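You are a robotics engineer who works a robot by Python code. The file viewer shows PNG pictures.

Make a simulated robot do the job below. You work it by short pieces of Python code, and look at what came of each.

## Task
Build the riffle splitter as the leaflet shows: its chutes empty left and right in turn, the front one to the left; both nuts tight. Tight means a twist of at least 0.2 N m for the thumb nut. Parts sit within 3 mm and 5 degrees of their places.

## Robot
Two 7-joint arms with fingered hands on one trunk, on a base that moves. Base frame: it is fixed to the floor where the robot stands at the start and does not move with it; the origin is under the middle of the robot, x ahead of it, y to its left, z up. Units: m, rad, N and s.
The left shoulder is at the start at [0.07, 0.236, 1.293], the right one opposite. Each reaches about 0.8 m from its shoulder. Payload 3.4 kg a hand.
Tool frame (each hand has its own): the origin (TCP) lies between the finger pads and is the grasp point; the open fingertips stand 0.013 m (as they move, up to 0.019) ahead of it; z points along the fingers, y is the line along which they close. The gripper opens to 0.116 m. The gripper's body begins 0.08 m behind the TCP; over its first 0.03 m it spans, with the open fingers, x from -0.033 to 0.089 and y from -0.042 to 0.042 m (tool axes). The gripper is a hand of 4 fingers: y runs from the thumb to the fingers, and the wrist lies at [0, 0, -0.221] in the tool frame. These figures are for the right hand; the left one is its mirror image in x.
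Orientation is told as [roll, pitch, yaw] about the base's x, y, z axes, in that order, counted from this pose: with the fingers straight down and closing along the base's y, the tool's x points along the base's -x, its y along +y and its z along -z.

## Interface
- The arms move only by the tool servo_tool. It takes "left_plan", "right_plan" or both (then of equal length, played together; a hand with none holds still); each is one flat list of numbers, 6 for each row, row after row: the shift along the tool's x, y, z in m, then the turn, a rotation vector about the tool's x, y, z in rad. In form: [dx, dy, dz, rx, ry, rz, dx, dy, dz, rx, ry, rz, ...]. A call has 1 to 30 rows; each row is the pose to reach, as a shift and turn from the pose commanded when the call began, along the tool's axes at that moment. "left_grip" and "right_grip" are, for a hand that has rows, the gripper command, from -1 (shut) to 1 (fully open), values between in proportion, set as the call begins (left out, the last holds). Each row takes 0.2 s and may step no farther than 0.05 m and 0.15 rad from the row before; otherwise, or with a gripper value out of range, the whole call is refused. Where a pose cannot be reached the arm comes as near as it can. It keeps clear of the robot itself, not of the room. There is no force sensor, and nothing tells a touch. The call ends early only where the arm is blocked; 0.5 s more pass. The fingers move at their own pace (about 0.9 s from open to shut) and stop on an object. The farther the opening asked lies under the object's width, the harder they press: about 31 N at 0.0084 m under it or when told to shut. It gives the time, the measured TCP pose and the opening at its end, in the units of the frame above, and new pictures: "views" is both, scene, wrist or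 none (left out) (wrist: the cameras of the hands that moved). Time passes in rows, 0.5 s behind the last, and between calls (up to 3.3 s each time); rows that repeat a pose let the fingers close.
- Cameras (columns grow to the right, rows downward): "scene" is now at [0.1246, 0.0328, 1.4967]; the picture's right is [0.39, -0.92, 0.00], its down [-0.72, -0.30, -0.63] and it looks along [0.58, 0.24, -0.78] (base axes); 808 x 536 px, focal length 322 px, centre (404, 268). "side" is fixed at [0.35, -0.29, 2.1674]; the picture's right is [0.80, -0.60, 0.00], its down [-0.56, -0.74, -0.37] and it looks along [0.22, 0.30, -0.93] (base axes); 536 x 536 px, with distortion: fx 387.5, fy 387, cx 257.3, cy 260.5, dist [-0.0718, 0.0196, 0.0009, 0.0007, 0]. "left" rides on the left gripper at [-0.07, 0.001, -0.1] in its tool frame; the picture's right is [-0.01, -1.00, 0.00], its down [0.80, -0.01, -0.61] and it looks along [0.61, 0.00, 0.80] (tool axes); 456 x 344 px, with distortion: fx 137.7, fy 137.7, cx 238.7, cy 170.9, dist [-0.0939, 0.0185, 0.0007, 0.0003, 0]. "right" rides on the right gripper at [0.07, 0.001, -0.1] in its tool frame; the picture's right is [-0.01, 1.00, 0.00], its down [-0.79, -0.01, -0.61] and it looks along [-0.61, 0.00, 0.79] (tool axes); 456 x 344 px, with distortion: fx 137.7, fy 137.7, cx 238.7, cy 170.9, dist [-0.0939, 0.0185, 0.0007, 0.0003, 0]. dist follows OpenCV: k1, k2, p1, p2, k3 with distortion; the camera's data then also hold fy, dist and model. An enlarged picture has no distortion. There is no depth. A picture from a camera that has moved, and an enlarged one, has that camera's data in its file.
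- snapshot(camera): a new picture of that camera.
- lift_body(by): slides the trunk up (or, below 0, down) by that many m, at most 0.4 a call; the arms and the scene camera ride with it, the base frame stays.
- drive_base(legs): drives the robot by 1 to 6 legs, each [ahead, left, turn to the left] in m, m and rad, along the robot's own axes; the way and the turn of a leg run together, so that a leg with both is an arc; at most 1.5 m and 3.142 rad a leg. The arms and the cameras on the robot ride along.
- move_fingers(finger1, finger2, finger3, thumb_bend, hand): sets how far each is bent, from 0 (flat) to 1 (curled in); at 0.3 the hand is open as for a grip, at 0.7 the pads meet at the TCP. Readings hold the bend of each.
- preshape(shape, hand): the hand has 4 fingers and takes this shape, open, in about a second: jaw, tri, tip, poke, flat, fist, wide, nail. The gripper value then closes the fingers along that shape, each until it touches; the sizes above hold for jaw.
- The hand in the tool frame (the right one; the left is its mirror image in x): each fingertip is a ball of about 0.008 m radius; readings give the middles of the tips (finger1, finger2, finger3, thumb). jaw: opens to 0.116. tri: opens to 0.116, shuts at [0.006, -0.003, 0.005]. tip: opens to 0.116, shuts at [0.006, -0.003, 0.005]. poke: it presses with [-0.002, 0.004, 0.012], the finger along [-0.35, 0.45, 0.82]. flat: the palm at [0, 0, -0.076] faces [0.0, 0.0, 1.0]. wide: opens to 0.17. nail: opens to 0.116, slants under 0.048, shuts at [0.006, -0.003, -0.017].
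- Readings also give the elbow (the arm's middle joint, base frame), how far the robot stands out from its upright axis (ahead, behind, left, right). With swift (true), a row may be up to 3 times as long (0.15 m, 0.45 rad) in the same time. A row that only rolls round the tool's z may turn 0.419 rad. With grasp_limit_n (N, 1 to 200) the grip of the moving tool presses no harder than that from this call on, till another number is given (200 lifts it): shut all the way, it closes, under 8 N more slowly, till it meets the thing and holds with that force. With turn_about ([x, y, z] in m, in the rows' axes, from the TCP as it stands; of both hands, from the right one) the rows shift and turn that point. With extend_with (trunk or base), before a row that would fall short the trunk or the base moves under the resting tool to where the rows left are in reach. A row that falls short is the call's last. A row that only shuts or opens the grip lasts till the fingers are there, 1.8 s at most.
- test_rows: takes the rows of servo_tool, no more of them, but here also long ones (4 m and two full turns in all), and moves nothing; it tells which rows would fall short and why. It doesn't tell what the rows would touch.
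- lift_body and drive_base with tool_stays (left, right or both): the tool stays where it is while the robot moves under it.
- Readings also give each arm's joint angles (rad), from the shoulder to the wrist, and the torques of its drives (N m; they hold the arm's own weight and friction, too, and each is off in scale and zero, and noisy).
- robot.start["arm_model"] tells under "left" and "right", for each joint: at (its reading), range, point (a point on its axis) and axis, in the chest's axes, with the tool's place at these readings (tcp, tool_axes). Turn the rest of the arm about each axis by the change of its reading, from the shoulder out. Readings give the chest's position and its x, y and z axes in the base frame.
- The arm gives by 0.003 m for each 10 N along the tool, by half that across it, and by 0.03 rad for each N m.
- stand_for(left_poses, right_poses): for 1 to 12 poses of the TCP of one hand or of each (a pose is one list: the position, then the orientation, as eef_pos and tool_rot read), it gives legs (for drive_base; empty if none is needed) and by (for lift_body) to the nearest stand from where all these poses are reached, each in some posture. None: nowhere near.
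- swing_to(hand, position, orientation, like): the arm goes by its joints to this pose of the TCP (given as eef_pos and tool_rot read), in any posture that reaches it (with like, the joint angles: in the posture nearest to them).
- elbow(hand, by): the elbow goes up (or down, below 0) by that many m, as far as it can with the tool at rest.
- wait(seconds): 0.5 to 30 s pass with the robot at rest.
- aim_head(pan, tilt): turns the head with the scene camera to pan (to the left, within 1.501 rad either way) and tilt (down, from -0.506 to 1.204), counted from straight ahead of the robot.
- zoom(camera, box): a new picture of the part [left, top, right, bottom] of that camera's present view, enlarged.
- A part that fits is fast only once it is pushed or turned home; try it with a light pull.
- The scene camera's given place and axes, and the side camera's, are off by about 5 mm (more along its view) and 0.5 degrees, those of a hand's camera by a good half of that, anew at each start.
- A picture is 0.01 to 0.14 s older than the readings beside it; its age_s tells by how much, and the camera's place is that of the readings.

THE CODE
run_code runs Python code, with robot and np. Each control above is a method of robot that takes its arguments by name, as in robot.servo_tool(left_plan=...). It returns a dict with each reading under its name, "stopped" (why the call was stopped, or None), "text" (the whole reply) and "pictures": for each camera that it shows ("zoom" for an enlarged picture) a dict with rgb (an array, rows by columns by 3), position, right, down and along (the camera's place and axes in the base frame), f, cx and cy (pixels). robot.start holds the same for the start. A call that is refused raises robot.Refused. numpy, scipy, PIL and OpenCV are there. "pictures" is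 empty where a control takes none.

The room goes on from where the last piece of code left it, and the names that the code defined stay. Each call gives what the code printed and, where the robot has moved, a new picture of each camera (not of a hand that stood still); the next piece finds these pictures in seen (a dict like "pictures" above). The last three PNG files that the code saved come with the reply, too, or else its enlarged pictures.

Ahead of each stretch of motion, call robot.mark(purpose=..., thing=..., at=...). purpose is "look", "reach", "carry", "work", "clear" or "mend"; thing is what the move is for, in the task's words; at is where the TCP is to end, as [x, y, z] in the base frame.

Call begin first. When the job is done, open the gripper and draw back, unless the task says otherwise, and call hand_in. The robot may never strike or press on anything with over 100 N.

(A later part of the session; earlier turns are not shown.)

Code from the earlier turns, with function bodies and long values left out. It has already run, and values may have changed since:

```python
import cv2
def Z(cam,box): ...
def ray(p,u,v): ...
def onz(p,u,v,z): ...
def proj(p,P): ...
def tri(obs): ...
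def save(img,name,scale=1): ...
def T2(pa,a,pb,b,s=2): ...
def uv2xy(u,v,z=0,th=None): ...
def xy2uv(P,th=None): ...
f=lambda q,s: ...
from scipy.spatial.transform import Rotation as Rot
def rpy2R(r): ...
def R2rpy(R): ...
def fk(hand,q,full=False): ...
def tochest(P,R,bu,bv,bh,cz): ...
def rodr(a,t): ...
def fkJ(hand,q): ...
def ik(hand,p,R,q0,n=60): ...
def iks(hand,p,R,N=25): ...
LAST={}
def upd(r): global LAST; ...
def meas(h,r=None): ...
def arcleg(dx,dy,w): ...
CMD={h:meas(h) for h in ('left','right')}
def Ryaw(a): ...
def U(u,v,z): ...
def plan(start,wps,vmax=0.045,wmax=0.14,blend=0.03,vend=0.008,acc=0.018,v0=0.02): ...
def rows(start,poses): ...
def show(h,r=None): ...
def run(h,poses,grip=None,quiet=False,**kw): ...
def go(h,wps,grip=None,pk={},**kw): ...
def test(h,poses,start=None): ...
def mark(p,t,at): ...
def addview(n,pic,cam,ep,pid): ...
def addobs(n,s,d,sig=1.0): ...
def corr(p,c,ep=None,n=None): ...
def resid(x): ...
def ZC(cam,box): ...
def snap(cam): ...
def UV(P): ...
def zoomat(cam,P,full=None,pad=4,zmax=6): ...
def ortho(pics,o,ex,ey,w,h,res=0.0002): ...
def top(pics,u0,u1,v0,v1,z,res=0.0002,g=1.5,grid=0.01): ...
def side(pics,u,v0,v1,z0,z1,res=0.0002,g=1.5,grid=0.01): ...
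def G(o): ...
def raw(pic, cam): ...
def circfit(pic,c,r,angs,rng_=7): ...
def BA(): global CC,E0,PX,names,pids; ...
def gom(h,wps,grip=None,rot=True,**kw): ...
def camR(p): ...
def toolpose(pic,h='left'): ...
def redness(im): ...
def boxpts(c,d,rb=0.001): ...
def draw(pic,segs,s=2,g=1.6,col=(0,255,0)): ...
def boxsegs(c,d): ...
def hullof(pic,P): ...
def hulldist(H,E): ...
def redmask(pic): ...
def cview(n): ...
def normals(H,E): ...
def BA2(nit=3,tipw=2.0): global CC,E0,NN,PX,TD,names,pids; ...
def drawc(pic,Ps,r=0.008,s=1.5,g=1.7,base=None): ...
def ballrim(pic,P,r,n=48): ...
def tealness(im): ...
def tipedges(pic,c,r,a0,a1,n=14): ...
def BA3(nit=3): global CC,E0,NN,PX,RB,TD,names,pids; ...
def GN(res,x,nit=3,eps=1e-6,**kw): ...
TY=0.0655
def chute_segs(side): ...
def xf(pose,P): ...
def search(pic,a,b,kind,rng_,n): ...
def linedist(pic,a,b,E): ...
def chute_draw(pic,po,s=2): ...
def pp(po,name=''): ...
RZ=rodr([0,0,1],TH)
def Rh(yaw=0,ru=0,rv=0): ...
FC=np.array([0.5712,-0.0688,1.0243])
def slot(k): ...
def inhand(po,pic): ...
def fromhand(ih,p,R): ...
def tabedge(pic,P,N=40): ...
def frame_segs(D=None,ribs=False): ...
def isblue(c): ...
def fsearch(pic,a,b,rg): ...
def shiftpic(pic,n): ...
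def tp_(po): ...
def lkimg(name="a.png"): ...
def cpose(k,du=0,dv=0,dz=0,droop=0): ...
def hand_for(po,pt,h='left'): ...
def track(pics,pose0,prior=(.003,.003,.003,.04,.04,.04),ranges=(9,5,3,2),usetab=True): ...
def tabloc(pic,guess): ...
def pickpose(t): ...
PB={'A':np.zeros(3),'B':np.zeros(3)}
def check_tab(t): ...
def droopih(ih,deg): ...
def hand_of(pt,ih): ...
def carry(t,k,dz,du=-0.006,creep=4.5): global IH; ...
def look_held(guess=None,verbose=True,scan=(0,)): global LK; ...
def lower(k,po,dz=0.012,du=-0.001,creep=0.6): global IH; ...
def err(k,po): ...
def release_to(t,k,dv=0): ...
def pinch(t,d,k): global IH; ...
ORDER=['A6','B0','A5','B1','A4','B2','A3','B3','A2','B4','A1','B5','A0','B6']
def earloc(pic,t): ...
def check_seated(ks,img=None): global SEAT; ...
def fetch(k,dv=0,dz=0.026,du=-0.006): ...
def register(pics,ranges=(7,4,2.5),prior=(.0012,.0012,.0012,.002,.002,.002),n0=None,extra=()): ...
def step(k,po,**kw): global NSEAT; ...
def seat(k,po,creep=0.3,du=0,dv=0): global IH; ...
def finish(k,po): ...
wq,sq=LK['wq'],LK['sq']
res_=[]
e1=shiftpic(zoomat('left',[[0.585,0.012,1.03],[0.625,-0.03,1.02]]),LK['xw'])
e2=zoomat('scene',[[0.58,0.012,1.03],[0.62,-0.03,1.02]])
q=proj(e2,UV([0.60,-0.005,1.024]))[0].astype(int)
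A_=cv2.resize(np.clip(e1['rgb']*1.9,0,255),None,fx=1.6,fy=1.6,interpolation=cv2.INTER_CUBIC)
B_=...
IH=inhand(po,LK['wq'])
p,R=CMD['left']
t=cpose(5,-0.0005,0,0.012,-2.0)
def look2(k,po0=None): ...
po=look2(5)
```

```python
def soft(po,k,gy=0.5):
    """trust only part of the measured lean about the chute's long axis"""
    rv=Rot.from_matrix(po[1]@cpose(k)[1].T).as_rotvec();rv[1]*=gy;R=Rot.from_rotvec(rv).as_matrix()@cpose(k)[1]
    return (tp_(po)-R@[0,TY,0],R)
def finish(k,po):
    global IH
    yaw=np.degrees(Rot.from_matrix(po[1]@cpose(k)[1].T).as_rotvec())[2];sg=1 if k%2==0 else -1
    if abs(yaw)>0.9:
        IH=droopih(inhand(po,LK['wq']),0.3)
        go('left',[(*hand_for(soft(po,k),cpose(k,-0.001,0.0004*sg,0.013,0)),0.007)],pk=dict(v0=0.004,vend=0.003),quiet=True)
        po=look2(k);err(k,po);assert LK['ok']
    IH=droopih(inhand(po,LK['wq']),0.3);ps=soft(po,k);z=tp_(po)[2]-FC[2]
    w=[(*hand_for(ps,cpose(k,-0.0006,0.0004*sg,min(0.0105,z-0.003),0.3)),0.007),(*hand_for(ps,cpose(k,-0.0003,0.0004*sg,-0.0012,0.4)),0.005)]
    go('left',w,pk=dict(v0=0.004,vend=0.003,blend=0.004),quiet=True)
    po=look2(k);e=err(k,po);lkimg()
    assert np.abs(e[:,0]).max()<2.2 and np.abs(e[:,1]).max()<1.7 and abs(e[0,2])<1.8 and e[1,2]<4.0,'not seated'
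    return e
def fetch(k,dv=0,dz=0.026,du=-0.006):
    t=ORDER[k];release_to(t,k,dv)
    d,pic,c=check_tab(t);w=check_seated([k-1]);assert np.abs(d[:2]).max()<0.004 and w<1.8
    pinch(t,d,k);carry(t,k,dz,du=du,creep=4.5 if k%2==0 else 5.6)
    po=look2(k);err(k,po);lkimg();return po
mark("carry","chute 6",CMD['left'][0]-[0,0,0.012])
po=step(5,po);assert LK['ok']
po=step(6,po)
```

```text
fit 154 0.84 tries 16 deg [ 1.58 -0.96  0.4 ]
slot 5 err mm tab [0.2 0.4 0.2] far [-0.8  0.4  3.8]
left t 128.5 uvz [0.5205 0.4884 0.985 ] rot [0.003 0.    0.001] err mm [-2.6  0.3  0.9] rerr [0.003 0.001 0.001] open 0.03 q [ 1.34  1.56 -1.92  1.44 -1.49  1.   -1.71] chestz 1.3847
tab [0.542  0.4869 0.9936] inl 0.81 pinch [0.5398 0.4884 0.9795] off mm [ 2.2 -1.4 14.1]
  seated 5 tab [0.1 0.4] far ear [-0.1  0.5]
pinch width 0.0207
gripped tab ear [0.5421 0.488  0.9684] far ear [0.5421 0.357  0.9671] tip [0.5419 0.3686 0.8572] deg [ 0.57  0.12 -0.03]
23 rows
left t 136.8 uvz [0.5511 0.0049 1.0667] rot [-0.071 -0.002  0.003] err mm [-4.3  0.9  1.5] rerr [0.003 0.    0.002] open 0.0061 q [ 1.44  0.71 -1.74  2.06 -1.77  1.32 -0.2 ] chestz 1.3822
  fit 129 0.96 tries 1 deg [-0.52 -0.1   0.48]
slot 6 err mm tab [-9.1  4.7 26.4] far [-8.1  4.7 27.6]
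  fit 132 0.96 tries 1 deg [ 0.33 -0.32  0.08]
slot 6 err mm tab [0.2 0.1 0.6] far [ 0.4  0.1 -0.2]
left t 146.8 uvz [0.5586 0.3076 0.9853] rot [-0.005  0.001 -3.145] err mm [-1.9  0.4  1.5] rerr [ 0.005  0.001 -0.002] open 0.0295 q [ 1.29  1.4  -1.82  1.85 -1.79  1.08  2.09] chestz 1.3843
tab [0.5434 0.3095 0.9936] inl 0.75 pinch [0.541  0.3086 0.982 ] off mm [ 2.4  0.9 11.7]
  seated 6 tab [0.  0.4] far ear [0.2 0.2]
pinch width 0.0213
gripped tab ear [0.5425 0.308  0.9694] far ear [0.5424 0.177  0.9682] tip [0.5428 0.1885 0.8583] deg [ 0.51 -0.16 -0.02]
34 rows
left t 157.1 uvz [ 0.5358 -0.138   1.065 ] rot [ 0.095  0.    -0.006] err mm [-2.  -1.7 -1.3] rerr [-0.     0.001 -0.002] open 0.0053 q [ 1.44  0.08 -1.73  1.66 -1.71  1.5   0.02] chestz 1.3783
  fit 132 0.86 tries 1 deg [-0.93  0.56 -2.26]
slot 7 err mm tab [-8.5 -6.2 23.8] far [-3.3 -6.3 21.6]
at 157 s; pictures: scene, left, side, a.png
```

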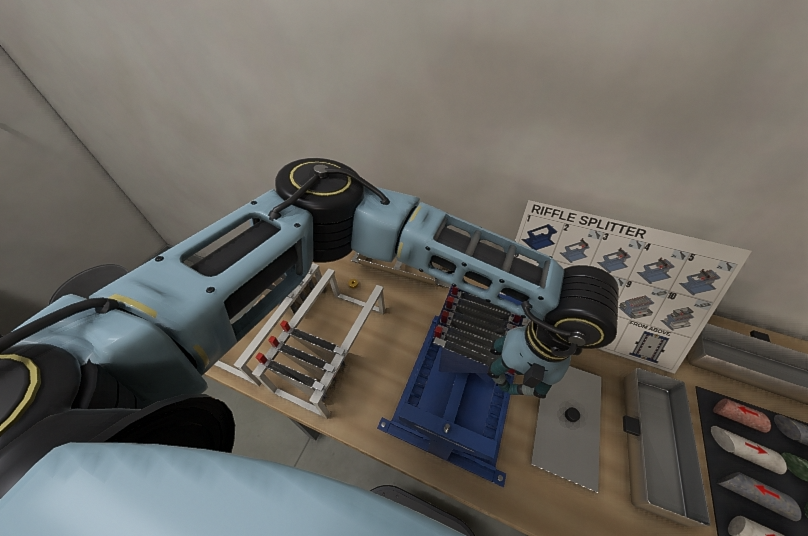

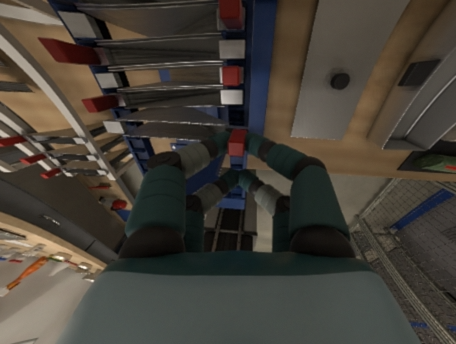

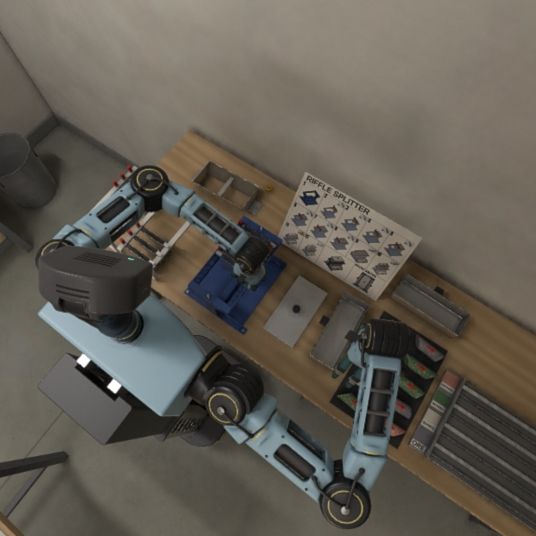

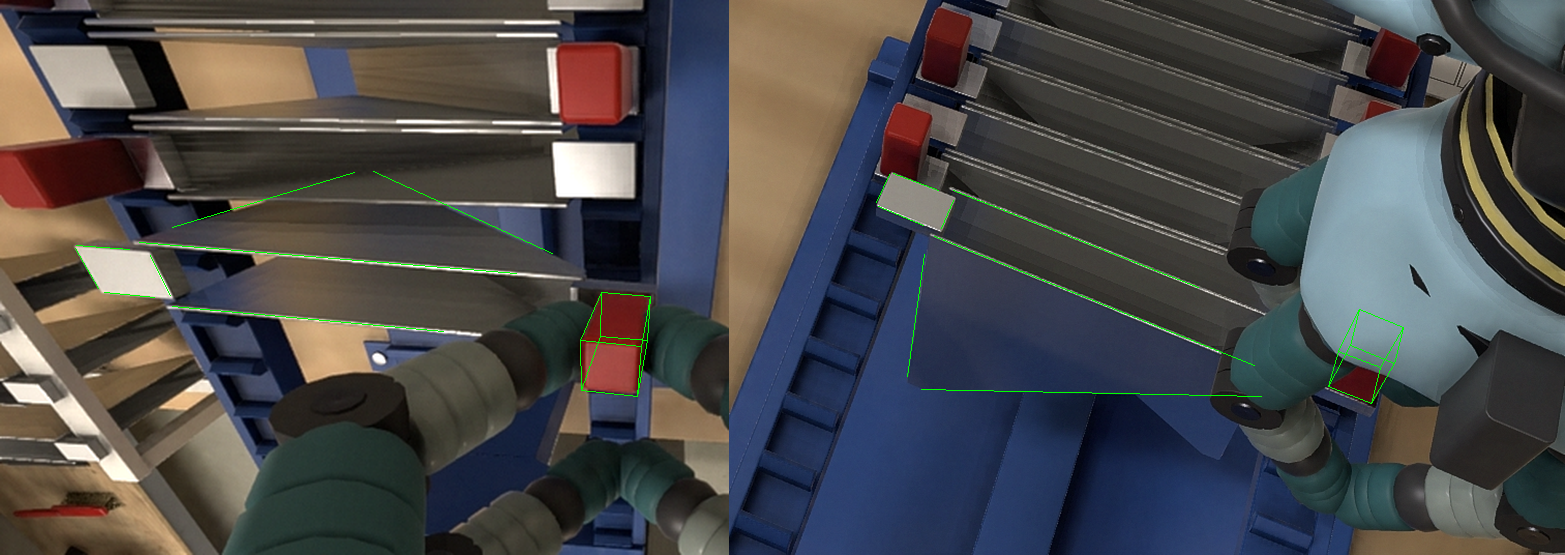

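```python
for i in range(3):
    po=look2(7);err(7,po);print(LK['wq']['age_s'])
lkimg()
```

```text
fit 130 0.85 tries 9 deg [-0.91  0.56 -2.23]
slot 7 err mm tab [-8.4 -6.2 23.7] far [-3.3 -6.3 21.6]
0.027
  fit 131 0.85 tries 16 deg [-0.93  0.56 -2.25]
slot 7 err mm tab [-8.4 -6.2 23.8] far [-3.3 -6.3 21.6]
0.027
  fit 132 0.86 tries 1 deg [-0.96  0.53 -2.27]
slot 7 err mm tab [-8.5 -6.2 23.8] far [-3.3 -6.3 21.6]
0.027
at 157 s; pictures: a.png
```

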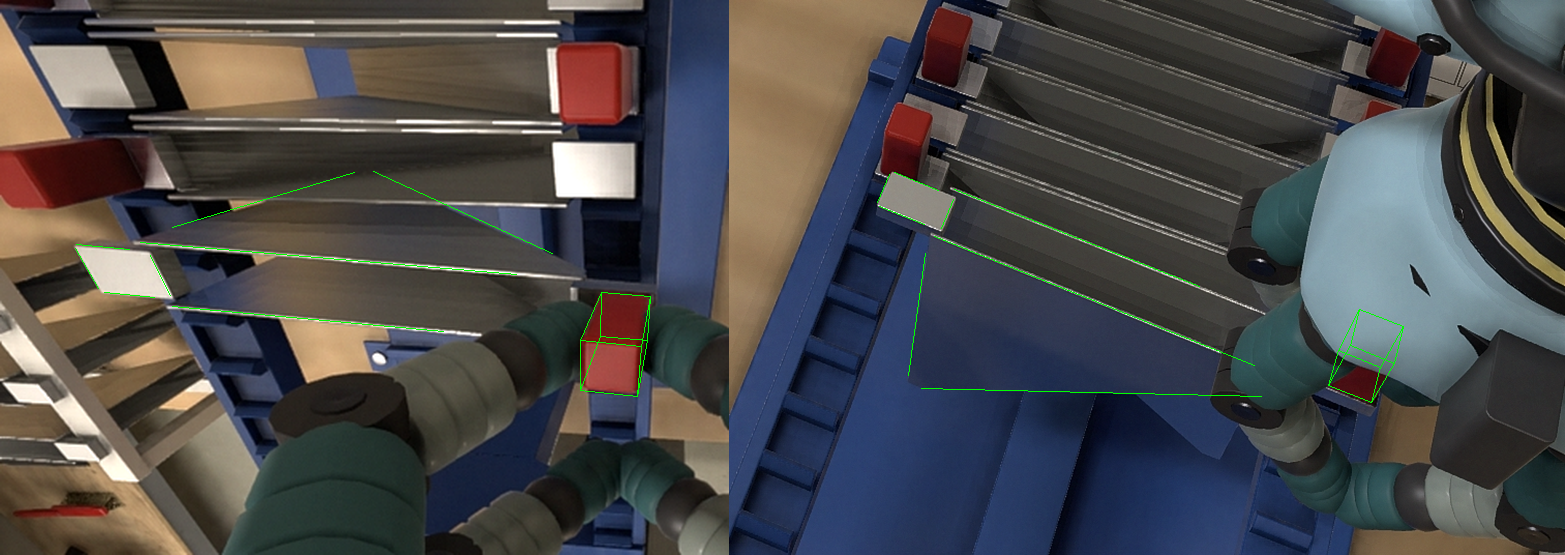

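```python
def soft(po,k,gy=0.5,gz=1.0):
    rv=Rot.from_matrix(po[1]@cpose(k)[1].T).as_rotvec();rv[1]*=gy;rv[2]*=gz;R=Rot.from_rotvec(rv).as_matrix()@cpose(k)[1]
    return (tp_(po)-R@[0,TY,0],R)
IH=droopih(inhand(po,LK['wq']),0.3)
go('left',[(*hand_for(soft(po,7,0.5,0.0),cpose(7,-0.0025,-0.0004,0.013,0)),0.006)],pk=dict(v0=0.004,vend=0.003))
po=look2(7);err(7,po);lkimg()
```

```text
left t 158.2 uvz [ 0.543  -0.13    1.0579] rot [ 0.111 -0.003 -0.005] err mm [-0.7  0.8  2.5] rerr [-0.001  0.002 -0.001] open 0.0057 q [ 1.44  0.09 -1.75  1.64 -1.73  1.5   0.  ] chestz 1.3782
  fit 131 0.89 tries 1 deg [-0.08  0.72 -1.5 ]
slot 7 err mm tab [-1.9  1.2 15.4] far [ 1.6  1.2 15.2]
at 158 s; pictures: scene, left, side, a.png
```

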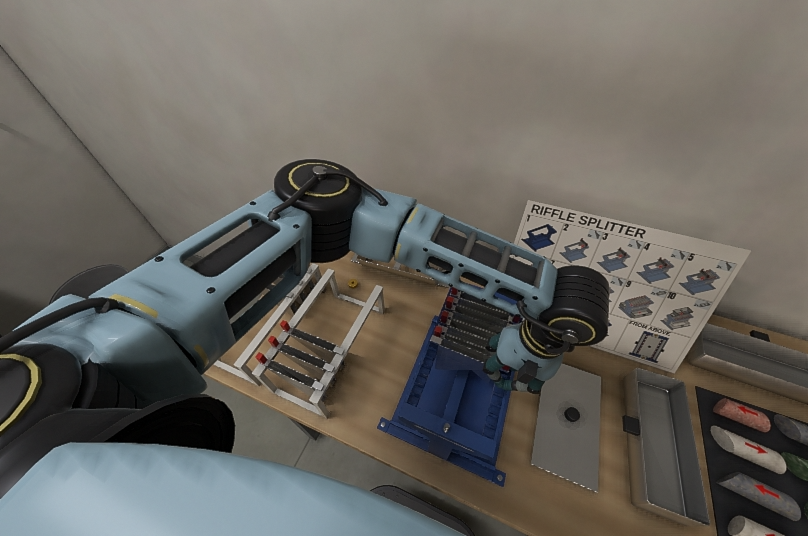

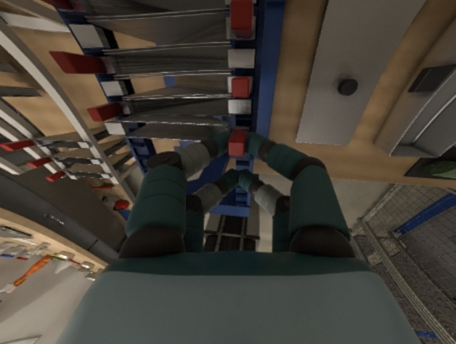

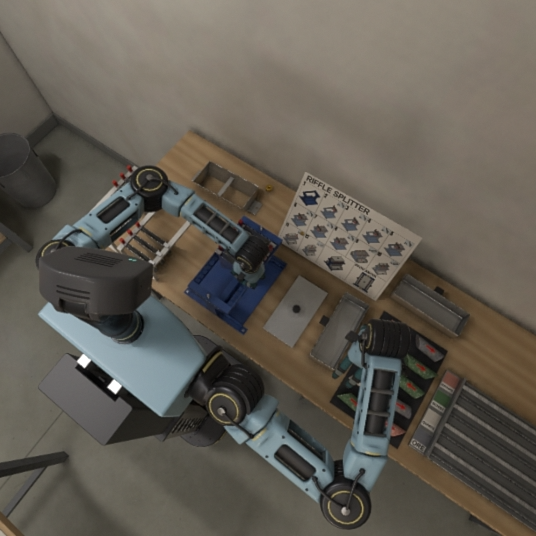

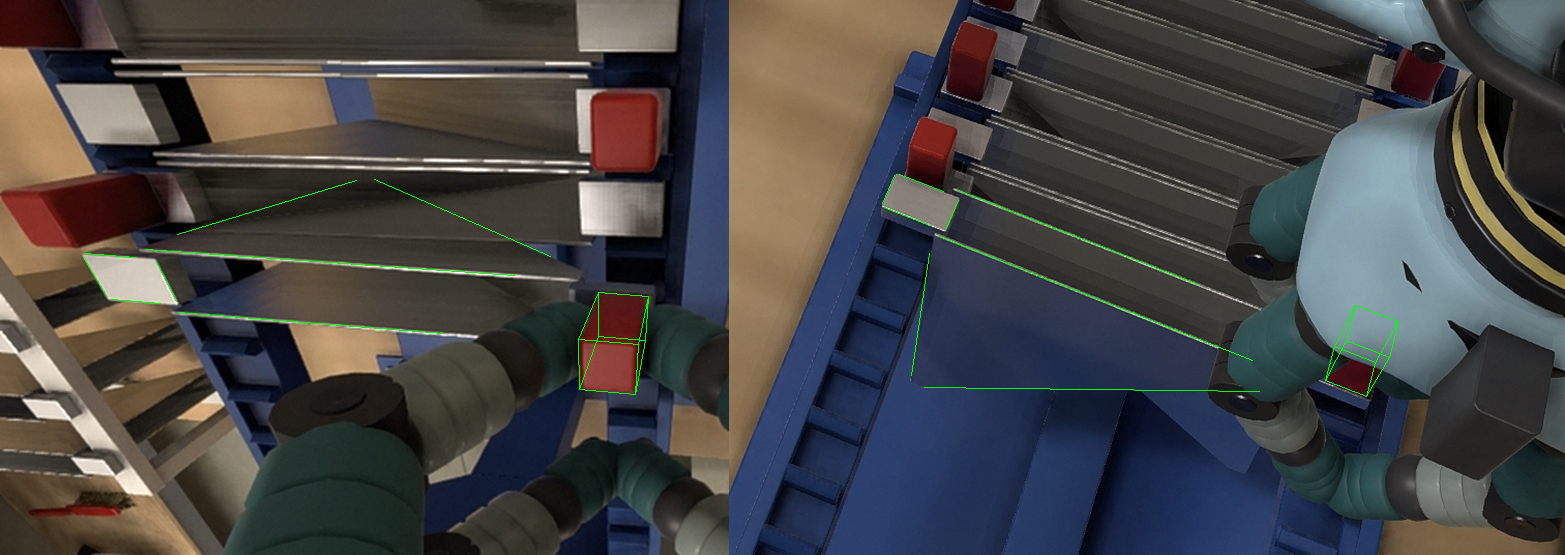

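```python
def down(k,po,gz=0.3):
    global IH
    sg=1 if k%2==0 else -1
    IH=droopih(inhand(po,LK['wq']),0.3);ps=soft(po,k,0.5,gz);z=tp_(po)[2]-FC[2]
    w=[(*hand_for(ps,cpose(k,-0.0008,0.0004*sg,min(0.0105,z-0.003),0.5)),0.006),(*hand_for(ps,cpose(k,-0.0003,0.0004*sg,-0.0012,0.7)),0.005)]
    go('left',w,pk=dict(v0=0.004,vend=0.003,blend=0.004),quiet=True)
    po=look2(k);e=err(k,po);lkimg()
    assert np.abs(e[:,0]).max()<2.2 and np.abs(e[:,1]).max()<1.7 and abs(e[0,2])<1.8 and e[1,2]<4.0,'not seated'
    return e
def finish(k,po):
    global IH
    yaw=np.degrees(Rot.from_matrix(po[1]@cpose(k)[1].T).as_rotvec())[2];sg=1 if k%2==0 else -1
    if abs(yaw)>0.9:
        IH=droopih(inhand(po,LK['wq']),0.3)
        go('left',[(*hand_for(soft(po,k,0.5,0.3),cpose(k,-0.002,0.0004*sg,0.013,0)),0.006)],pk=dict(v0=0.004,vend=0.003),quiet=True)
        po=look2(k);e=err(k,po);assert LK['ok']
        return down(k,po,0.3 if e[1,0]>0 else 0.9)
    return down(k,po,0.7)
e=down(7,po);NSEAT=8
po=fetch(8,dv=-0.0005*e[:,1].mean());assert LK['ok']
po=step(8,po)
```

```text
fit 129 0.93 tries 1 deg [ 1.55 -0.92  0.27]
slot 7 err mm tab [-0.6  0.6 -0.1] far [-1.2  0.6  3.4]
left t 165.9 uvz [0.5604 0.4879 0.985 ] rot [-0.003 -0.002  0.003] err mm [-1.8 -0.2  0.9] rerr [-0.002 -0.003  0.003] open 0.0306 q [ 1.25  1.44 -1.78  1.3  -1.46  1.05 -1.73] chestz 1.3811
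tab [0.5813 0.4879 0.9936] inl 0.66 pinch [0.5806 0.4874 0.9828] off mm [ 0.7  0.4 10.7]
  seated 7 tab [-0.4  0.4] far ear [-0.   0.5]
pinch width 0.0211
gripped tab ear [0.5804 0.4897 0.9691] far ear [0.5799 0.3587 0.9676] tip [0.5796 0.3704 0.8577] deg [ 0.63  0.18 -0.2 ]
23 rows
left t 173.5 uvz [0.5169 0.0002 1.07  ] rot [-0.074  0.001  0.006] err mm [-2.9 -2.   2.8] rerr [ 0.004  0.005 -0.   ] open 0.0061 q [ 1.4   0.74 -1.71  2.19 -1.82  1.37 -0.09] chestz 1.3796
  fit 126 0.95 tries 1 deg [ 0.87  0.57 -0.79]
slot 8 err mm tab [-8.5  2.6 28. ] far [-10.3   2.6  26. ]
  fit 126 0.91 tries 1 deg [ 0.18 -0.23 -0.36]
slot 8 err mm tab [ 0.3 -0.8 -0.2] far [-0.5 -0.8 -0.6]
left t 183.4 uvz [0.516  0.3088 0.9861] rot [ 0.    -0.002 -3.146] err mm [-5.6  1.5  2.3] rerr [-0.001  0.002 -0.003] open 0.0293 q [ 1.1   1.53 -1.67  2.   -1.85  1.06  2.11] chestz 1.3818
tab [0.5032 0.3091 0.9935] inl 0.95 pinch [0.4983 0.3097 0.9812] off mm [ 4.9 -0.6 12.3]
  seated 8 tab [ 0.4 -0.6] far ear [-0.9 -0.8]
Traceback (most recent call last):
  File "code52", line 22, in <module>
    po=step(8,po)
  File "code45", line 30, in step
    return fetch(k+1,dv=-0.0005*e[:,1].mean(),**kw)
  File "code49", line 21, in fetch
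    d,pic,c=check_tab(t);w=check_seated([k-1]);assert np.abs(d[:2]).max()<0.004 and w<1.8
                                                      ^^^^^^^^^^^^^^^^^^^^^^^^^^^^^^^^^^^
AssertionError
at 183 s; pictures: scene, left, side, a.png
```

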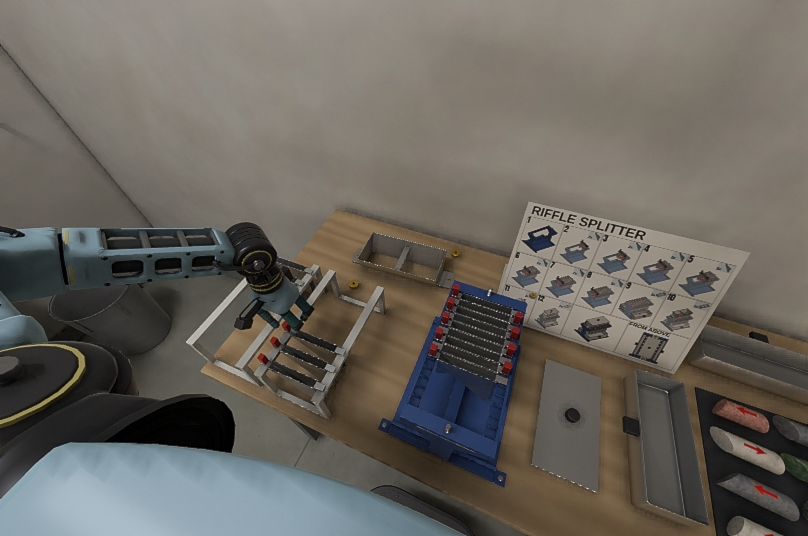

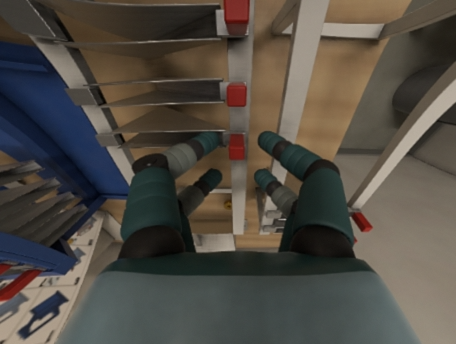

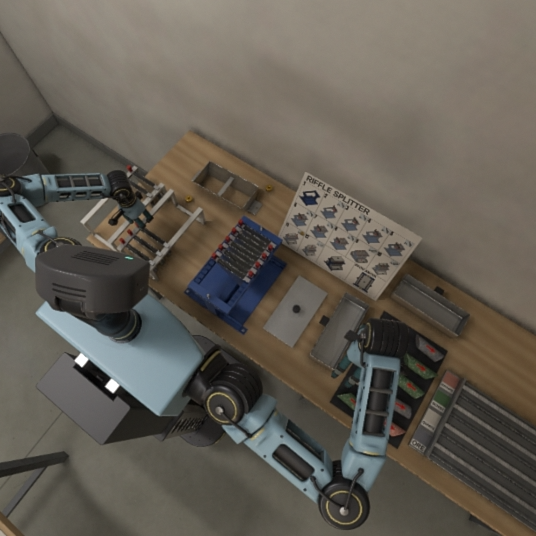

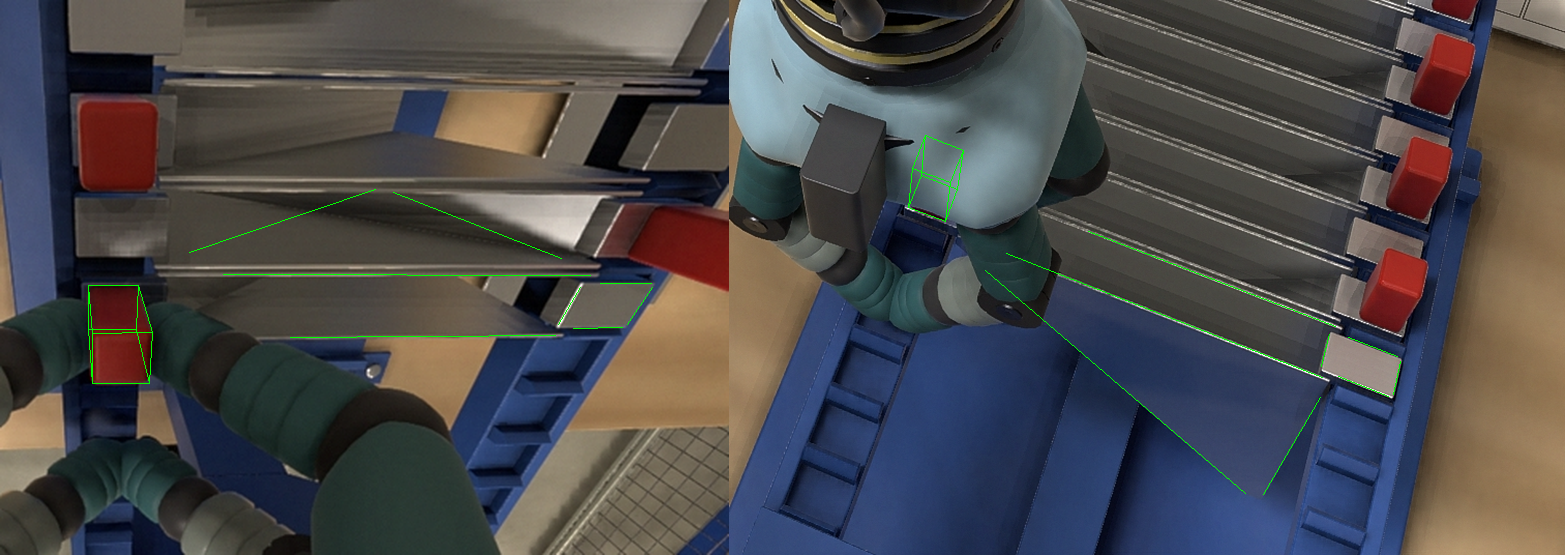

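```python
print(LAST['chest position'],LAST['chest axes'],'in hand before',IH[0]+IH[1]@[0,TY,0])
p,R=CMD['left'];mark("reach","chute 10",p)
r=run('left',[(p+RZ@[0.002,-0.0003,0],R)])
print(r['chest position'])
d,pic,c=check_tab('B4')
```

```text
[0.1903, -0.0298, 1.3818] [[0.9521, 0.3057, -0.0013], [-0.3057, 0.9521, 0.0], [0.0012, 0.0004, 1.0]] in hand before [-0.0197  0.002   0.0178]
left t 184.9 uvz [0.52   0.3086 0.9849] rot [ 0.    -0.002 -3.146] err mm [-3.6  1.6  1.1] rerr [-0.001  0.002 -0.003] open 0.0293 q [ 1.1   1.51 -1.67  1.99 -1.85  1.07  2.11] chestz 1.3818
[0.1904, -0.0297, 1.3818]
tab [0.5032 0.309  0.9935] inl 0.95 pinch [0.5016 0.3081 0.981 ] off mm [ 1.6  0.9 12.6]
at 185 s; pictures: scene, left, side, 397_zoom.png
```

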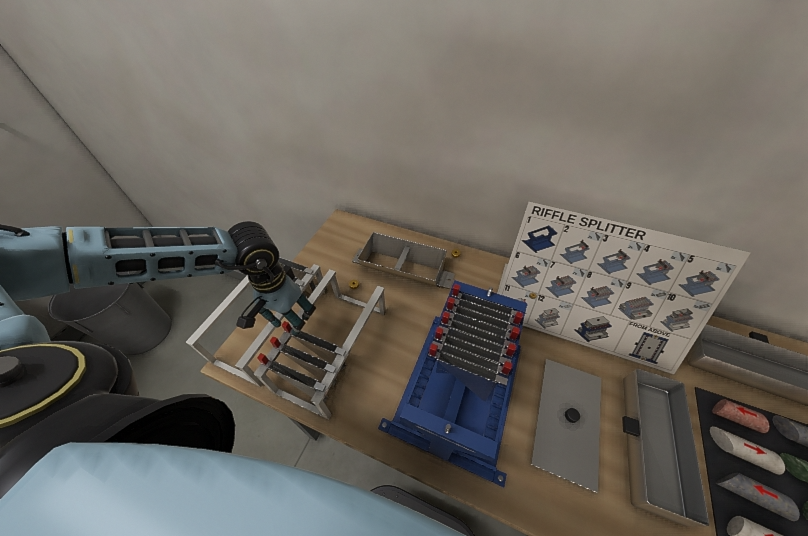

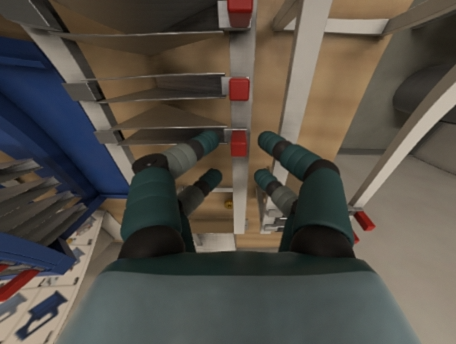

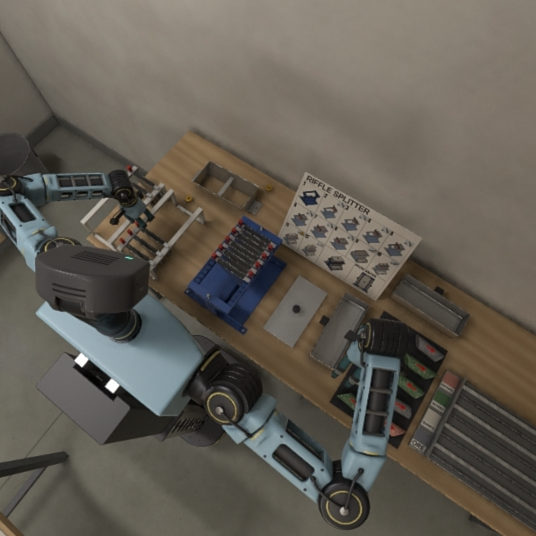

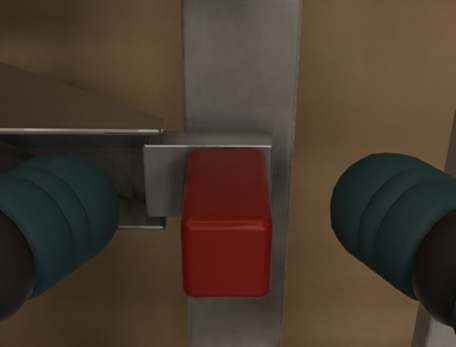

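```python
def okrows(h,pl):
    st=CMD[h];sub=pl[::-1][::int(np.ceil(len(pl)/30))][::-1]
    t=robot.test_rows(**{h+'_plan':rows(st,sub)})['text']
    assert t.startswith('every row'),t
def carry(t,k,dz,du=-0.006,creep=4.5,dv=0.004,vd=0.028):
    global IH
    p,R=CMD['left'];c=xy2uv(p);sg=1 if k%2==0 else -1
    IH=droopih(IH,creep)
    P,Rp=hand_of(cpose(k,du,sg*dv,dz,0.5),IH);e=xy2uv(P)
    mark("carry","chute %d"%(k+1),hand_of(cpose(k),IH)[0])
    if sg>0:
        w=[(U(c[0],c[1],1.155),R,0.035),(U(max(0.52,c[0]+(e[0]-c[0])*0.6),c[1]+(e[1]-c[1])*0.6,1.205),Rp)]
    else:
        w=[(U(c[0],c[1],1.135),R,0.035),(U(c[0]+0.015,c[1]-0.02,1.185),Ryaw(np.pi*0.9)),(U(max(0.56,(c[0]+e[0])/2),(c[1]+e[1])/2,1.21),Ryaw(np.pi*0.48))]
    w+=[(U(e[0],e[1],max(1.205,e[2]+0.01)),Rp),(P,Rp,vd)]
    pl=plan(CMD['left'],w,blend=0.03,v0=0.008,vend=0.006);okrows('left',pl)
    run('left',pl)
def release_to(t,k,dv=0):
    p,R=CMD['left'];c=xy2uv(p)
    mark("clear","chute %d"%k,p+[0,0,0.05])
    run('left',[(p+RZ@[0,dv,0.001],R)],grip=G(0.03),quiet=True)
    P,Rp=pickpose(t);e=xy2uv(P)
    mark("reach","chute %d"%(k+1),P)
    w=[(U(c[0],c[1],1.095),R,0.025)]
    if t[0]=='B':
        m=U(max(0.50,(c[0]+e[0])/2),(c[1]+e[1])/2,1.092);w+=[(m,Ryaw(np.pi/2)),(U(e[0],e[1],1.06),Rp)]
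    else:
        w+=[(U(c[0]+(e[0]-c[0])*0.45,c[1]+(e[1]-c[1])*0.45,1.092),Rp),(U(e[0],e[1],1.05),Rp)]
    w+=[(P,Rp,0.02)]
    pl=plan(CMD['left'],w,blend=0.035,v0=0.01,vend=0.005);okrows('left',pl);run('left',pl)
def fetch(k,dv=0,dz=0.026,du=-0.006,**kw):
    t=ORDER[k];release_to(t,k,dv)
    d,pic,c=check_tab(t);w=check_seated([k-1]);assert np.abs(d[:2]).max()<0.0055 and w<1.8
    pinch(t,d*[0.85,1,1],k);print('  tab in hand',IH[0]+IH[1]@[0,TY,0]);carry(t,k,dz,du=du,creep=4.5 if k%2==0 else 5.6,**kw)
    po=look2(k);err(k,po);lkimg();return po
PB['B']=RZ@[0.0018,0,-0.001];PB['A']=RZ@[0.0012,0,-0.0007]
pinch('B4',d,9);print('  tab in hand',IH[0]+IH[1]@[0,TY,0]);carry('B4',9,0.026,du=-0.006,creep=5.6)
po=look2(9);err(9,po);assert LK['ok']
po=step(9,po,du=-0.005)
```

```text
pinch width 0.0211
gripped tab ear [0.503  0.3087 0.9689] far ear [0.5033 0.1777 0.967 ] tip [0.5037 0.1898 0.8572] deg [ 0.82 -0.21  0.13]
  tab in hand [-0.0201 -0.0006  0.0159]
Traceback (most recent call last):
  File "code54", line 38, in <module>
    pinch('B4',d,9);print('  tab in hand',IH[0]+IH[1]@[0,TY,0]);carry('B4',9,0.026,du=-0.006,creep=5.6)
                                                                ~~~~~^^^^^^^^^^^^^^^^^^^^^^^^^^^^^^^^^^
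  File "code54", line 17, in carry
    pl=plan(CMD['left'],w,blend=0.03,v0=0.008,vend=0.006);okrows('left',pl)
                                                          ~~~~~~^^^^^^^^^^^
  File "code54", line 5, in okrows
    assert t.startswith('every row'),t
           ~~~~~~~~~~~~^^^^^^^^^^^^^
AssertionError: left hand would fall short: row 15, 16, 17 (row 15: the arm would meet the robot's body; short by 0.02 m and 2.705 rad; another posture of the arm reaches the last pose; with extend_with the robot looks for a place from which the rows are in reach)
left fingertips at the last pose, as now bent (base frame): [[0.531, 0.039, 1.063], [0.496, 0.023, 1.063], [0.499, 0.014, 1.062], [0.537, 0.019, 1.062]]
at 187 s; pictures: scene, left, side, 401_zoom.png
```

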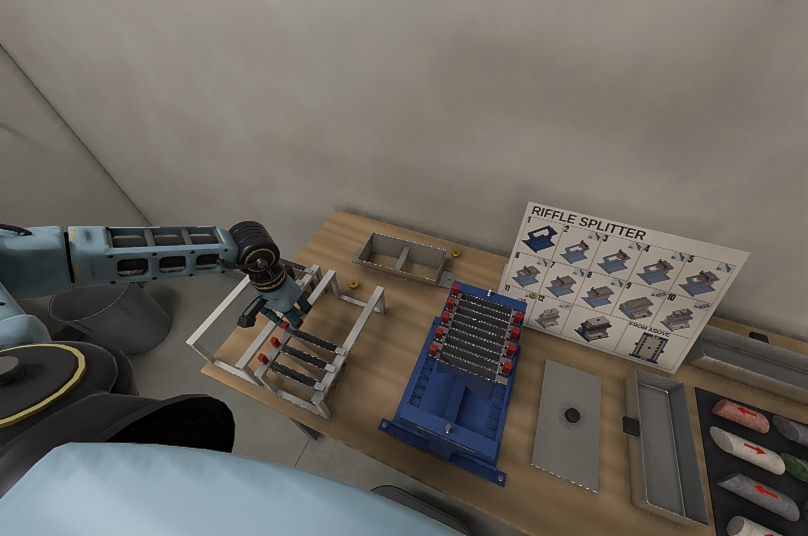

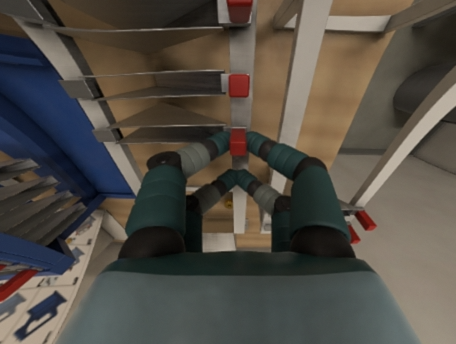

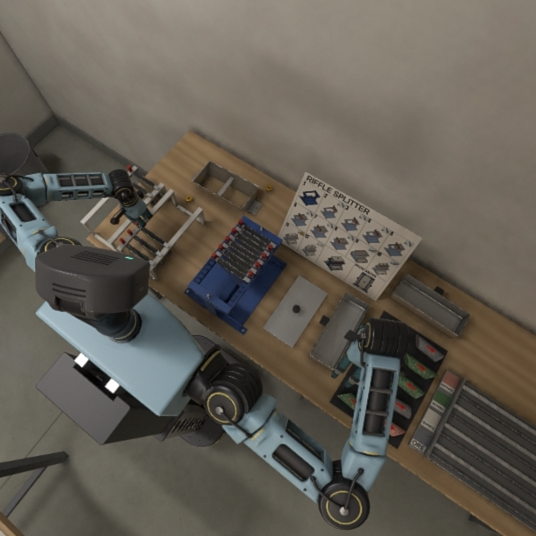

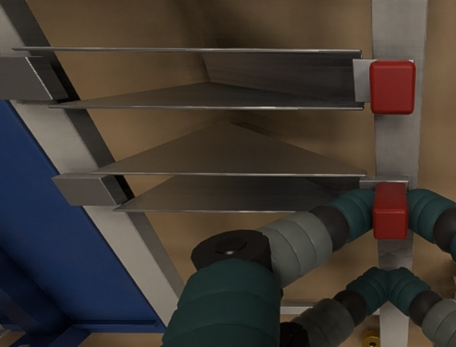

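```python
def rows(start,poses):
    p0,Ra=start;out=[];prev=np.zeros(3)
    for p,R in poses:
        rv=Rot.from_matrix(Ra.T@R).as_rotvec();a=np.linalg.norm(rv)
        if a>2:
            alt=rv*(a-2*np.pi)/a
            if np.linalg.norm(alt-prev)<np.linalg.norm(rv-prev): rv=alt
        prev=rv;out+=list(Ra.T@(p-p0))+list(rv)
    return [float(x) for x in out]
carry('B4',9,0.026,du=-0.006,creep=0)
po=look2(9);err(9,po);assert LK['ok']
po=step(9,po,du=-0.005)
```

```text
left t 195.1 uvz [ 0.497  -0.1367  1.0653] rot [ 0.108  0.001 -0.01 ] err mm [-4.  -1.1  0.2] rerr [-0.     0.004 -0.002] open 0.0063 q [ 1.44  0.07 -1.76  1.77 -1.73  1.51  0.14] chestz 1.384
  fit 129 0.88 tries 1 deg [-2.84 -0.66  1.83]
slot 9 err mm tab [-9.5 -6.1 24.1] far [-13.6  -6.3  17.6]
  fit 128 0.83 tries 16 deg [-0.29 -0.37  1.46]
slot 9 err mm tab [-1.8  1.7 13.7] far [-5.1  1.6 13. ]
  fit 123 0.83 tries 16 deg [ 1.5   0.66 -0.64]
slot 9 err mm tab [-0.1 -0.5  0.1] far [ 1.4 -0.6  3.6]
left t 204.5 uvz [0.5984 0.4884 0.9856] rot [ 0.002 -0.001  0.002] err mm [-3.4  0.2  1.5] rerr [ 0.002 -0.     0.002] open 0.0312 q [ 1.3   1.28 -1.83  1.1  -1.4   1.07 -1.78] chestz 1.3838
tab [0.6208 0.4884 0.9935] inl 0.67 pinch [0.6201 0.4892 0.9817] off mm [ 0.7 -0.8 11.8]
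  seated 9 tab [-0.5 -0.8] far ear [ 0.2 -0.7]
pinch width 0.0216
gripped tab ear [0.6191 0.4882 0.9682] far ear [0.6194 0.3572 0.9671] tip [0.6193 0.3686 0.8572] deg [0.48 0.06 0.15]
  tab in hand [-0.0194  0.0009  0.0172]
left t 212.8 uvz [0.4836 0.0023 1.0681] rot [-0.073 -0.001  0.002] err mm [-1.2 -0.4  1.6] rerr [0.003 0.    0.004] open 0.0064 q [ 1.53  0.74 -1.88  2.3  -1.83  1.27  0.03] chestz 1.3819
  fit 126 0.9 tries 1 deg [ 1.52  0.18 -1.44]
slot 10 err mm tab [-6.5  3.9 25.9] far [-9.8  4.  22.4]
at 213 s; pictures: scene, left, side, a.png
```

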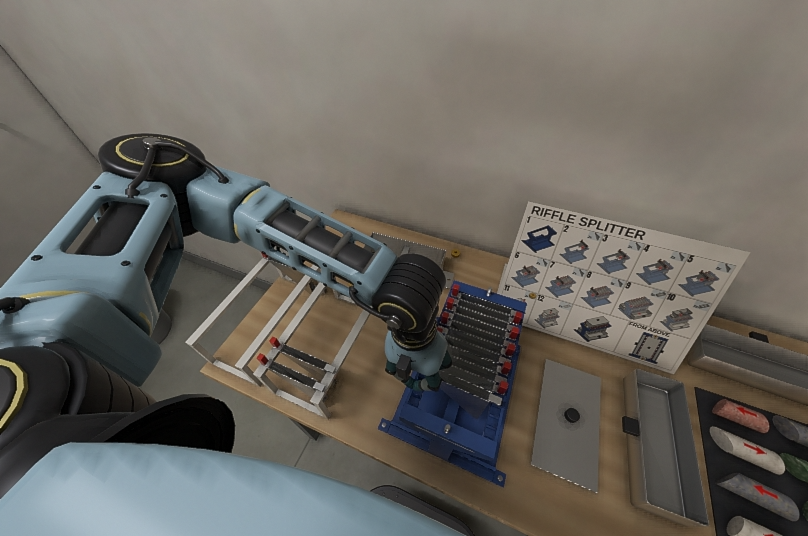

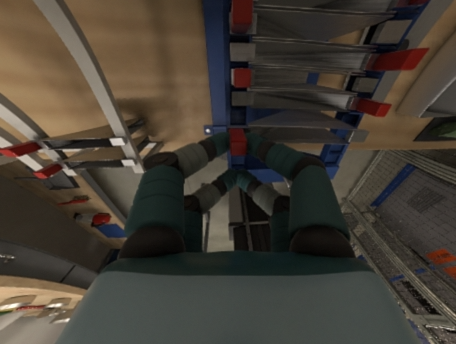

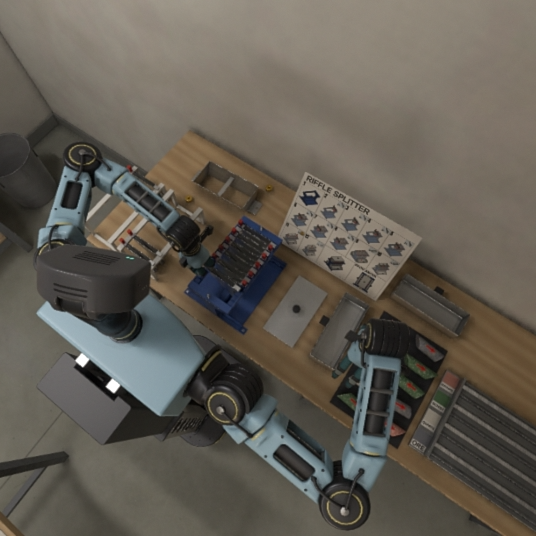

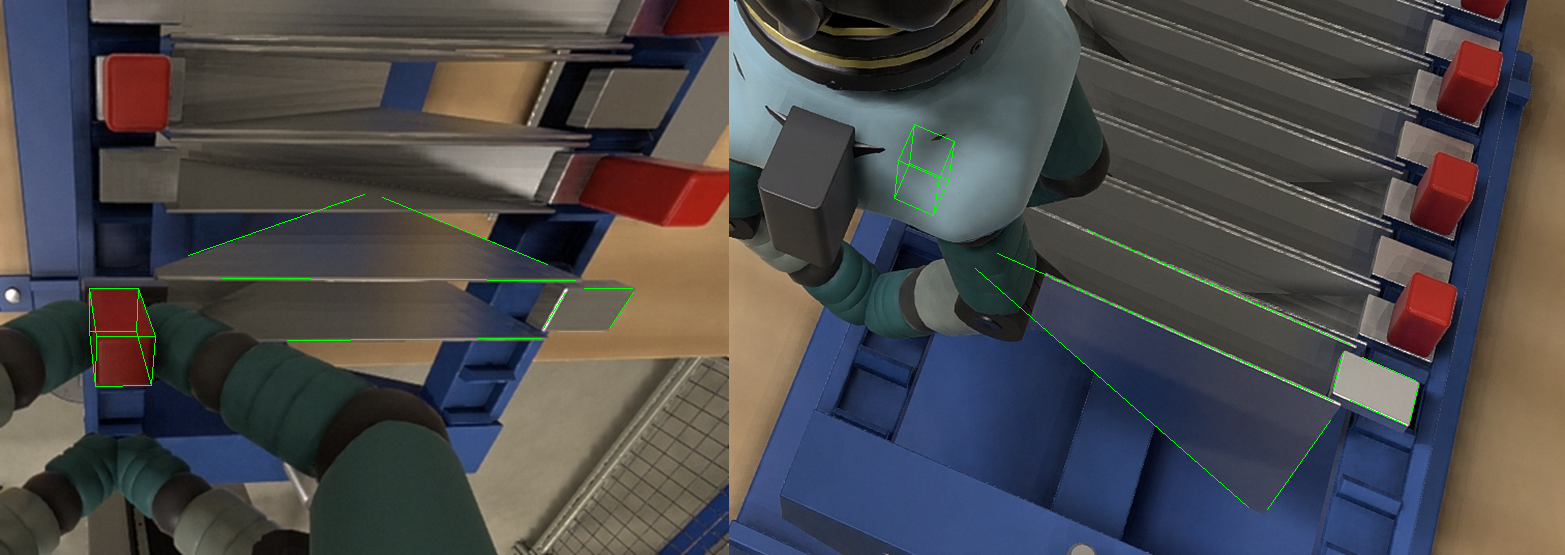

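```python
PB['B']=RZ@[0.0022,0,-0.001];PB['A']=RZ@[0.0016,0,-0.0007]
po=step(10,po,du=-0.005);assert LK['ok']
po=step(11,po,du=-0.005)
```

```text
fit 132 0.89 tries 1 deg [ 0.23  0.24 -1.47]
slot 10 err mm tab [-2.6  0.7 12.4] far [-6.   0.8 11.9]
  fit 126 0.9 tries 1 deg [-1.47  0.42  0.43]
slot 10 err mm tab [-0.2 -0.5  0.1] far [ 0.8 -0.5  3.5]
left t 222.9 uvz [0.4817 0.3081 0.9852] rot [ 0.003 -0.001 -3.143] err mm [-2.8  0.9  1.4] rerr [-0.003  0.    -0.   ] open 0.0303 q [ 1.35  1.63 -1.97  2.11 -1.9   1.04  2.13] chestz 1.3804
tab [0.4641 0.3092 0.9935] inl 0.92 pinch [0.4645 0.3081 0.9803] off mm [-0.4  1.1 13.2]
  seated 10 tab [ 0.1 -0.4] far ear [ 0.  -0.6]
pinch width 0.0208
gripped tab ear [0.4637 0.3082 0.9684] far ear [0.4641 0.1773 0.967 ] tip [0.463  0.1889 0.8571] deg [0.6  0.55 0.17]
  tab in hand [-0.0197 -0.0003  0.0167]
left t 233.3 uvz [ 0.4647 -0.1362  1.066 ] rot [ 0.104  0.01  -0.002] err mm [-2.  -0.2 -0.2] rerr [-0.001  0.001 -0.   ] open 0.0053 q [ 1.49  0.05 -1.82  1.86 -1.68  1.45  0.26] chestz 1.3832
  fit 128 0.83 tries 16 deg [-0.37 -0.81  0.44]
slot 11 err mm tab [-7.6 -5.  24.7] far [-8.6 -5.  23.8]
  fit 121 0.9 tries 1 deg [ 3.3  -1.22 -1.01]
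slot 11 err mm tab [-0.8 -0.1  0.2] far [ 1.4 -0.4  7.7]
Traceback (most recent call last):
  File "code56", line 4, in <module>
    po=step(11,po,du=-0.005)
  File "code45", line 29, in step
    e=finish(k,po);NSEAT=k+1
  File "code52", line 19, in finish
    return down(k,po,0.7)
  File "code52", line 9, in down
    assert np.abs(e[:,0]).max()<2.2 and np.abs(e[:,1]).max()<1.7 and abs(e[0,2])<1.8 and e[1,2]<4.0,'not seated'
           ^^^^^^^^^^^^^^^^^^^^^^^^^^^^^^^^^^^^^^^^^^^^^^^^^^^^^^^^^^^^^^^^^^^^^^^^^^^^^^^^^^^^^^^^
AssertionError: not seated
at 235 s; pictures: scene, left, side, a.png
```

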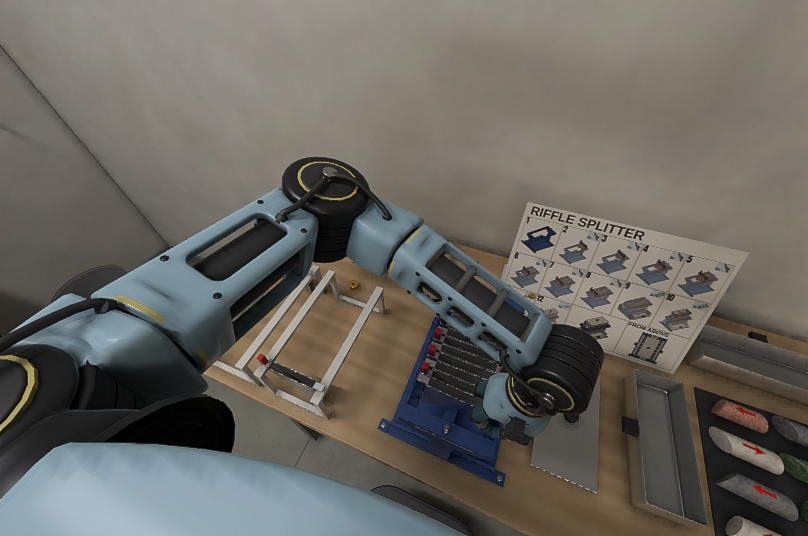

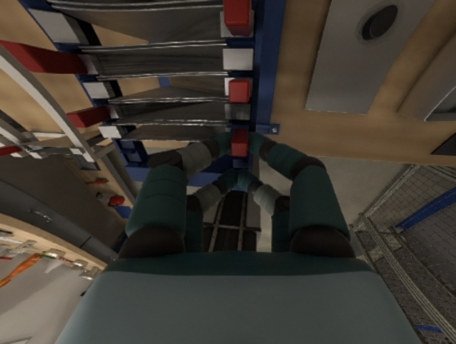

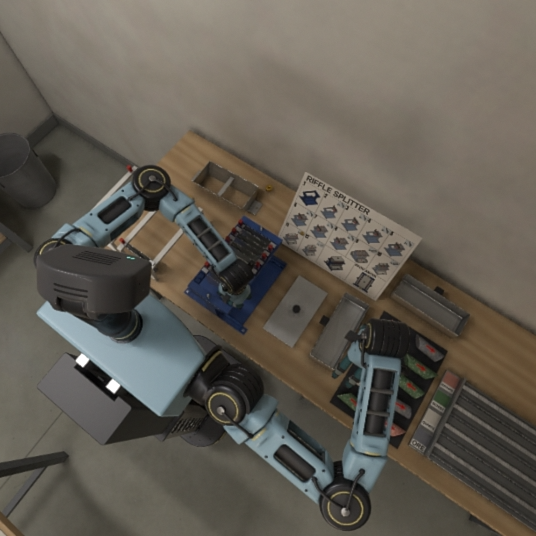

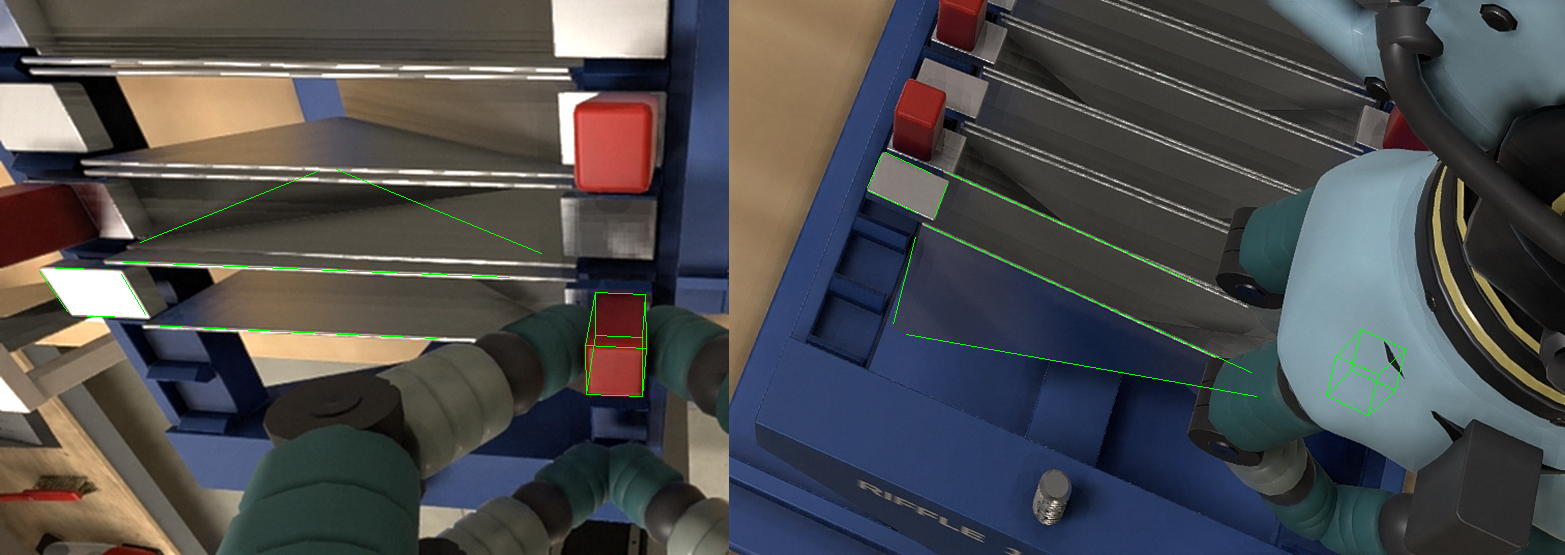

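```python
po=LK['pj'];IH=droopih(inhand(po,LK['wq']),1.2)
mark("mend","chute 12",CMD['left'][0]);p,R=CMD['left']
go('left',[(p+[0,0,0.006],R,0.005),(*hand_for(soft(po,11,0.5,1.0),cpose(11,-0.0003,-0.0003,0.0115,-1.3)),0.005)],pk=dict(v0=0.004,vend=0.003,blend=0.004))
po=look2(11);err(11,po);lkimg()
```

```text
left t 236.9 uvz [ 0.4722 -0.1321  1.0533] rot [0.067 0.022 0.008] err mm [-2.4 -1.   1.5] rerr [ 0.004 -0.003 -0.002] open 0.0045 q [ 1.47  0.1  -1.83  1.86 -1.71  1.4   0.23] chestz 1.3832
  fit 126 0.98 tries 1 deg [ 2.18  0.93 -1.06]
slot 11 err mm tab [-0.7 -1.2 11.1] far [ 1.8 -1.3 16.1]
at 237 s; pictures: scene, left, side, a.png
```

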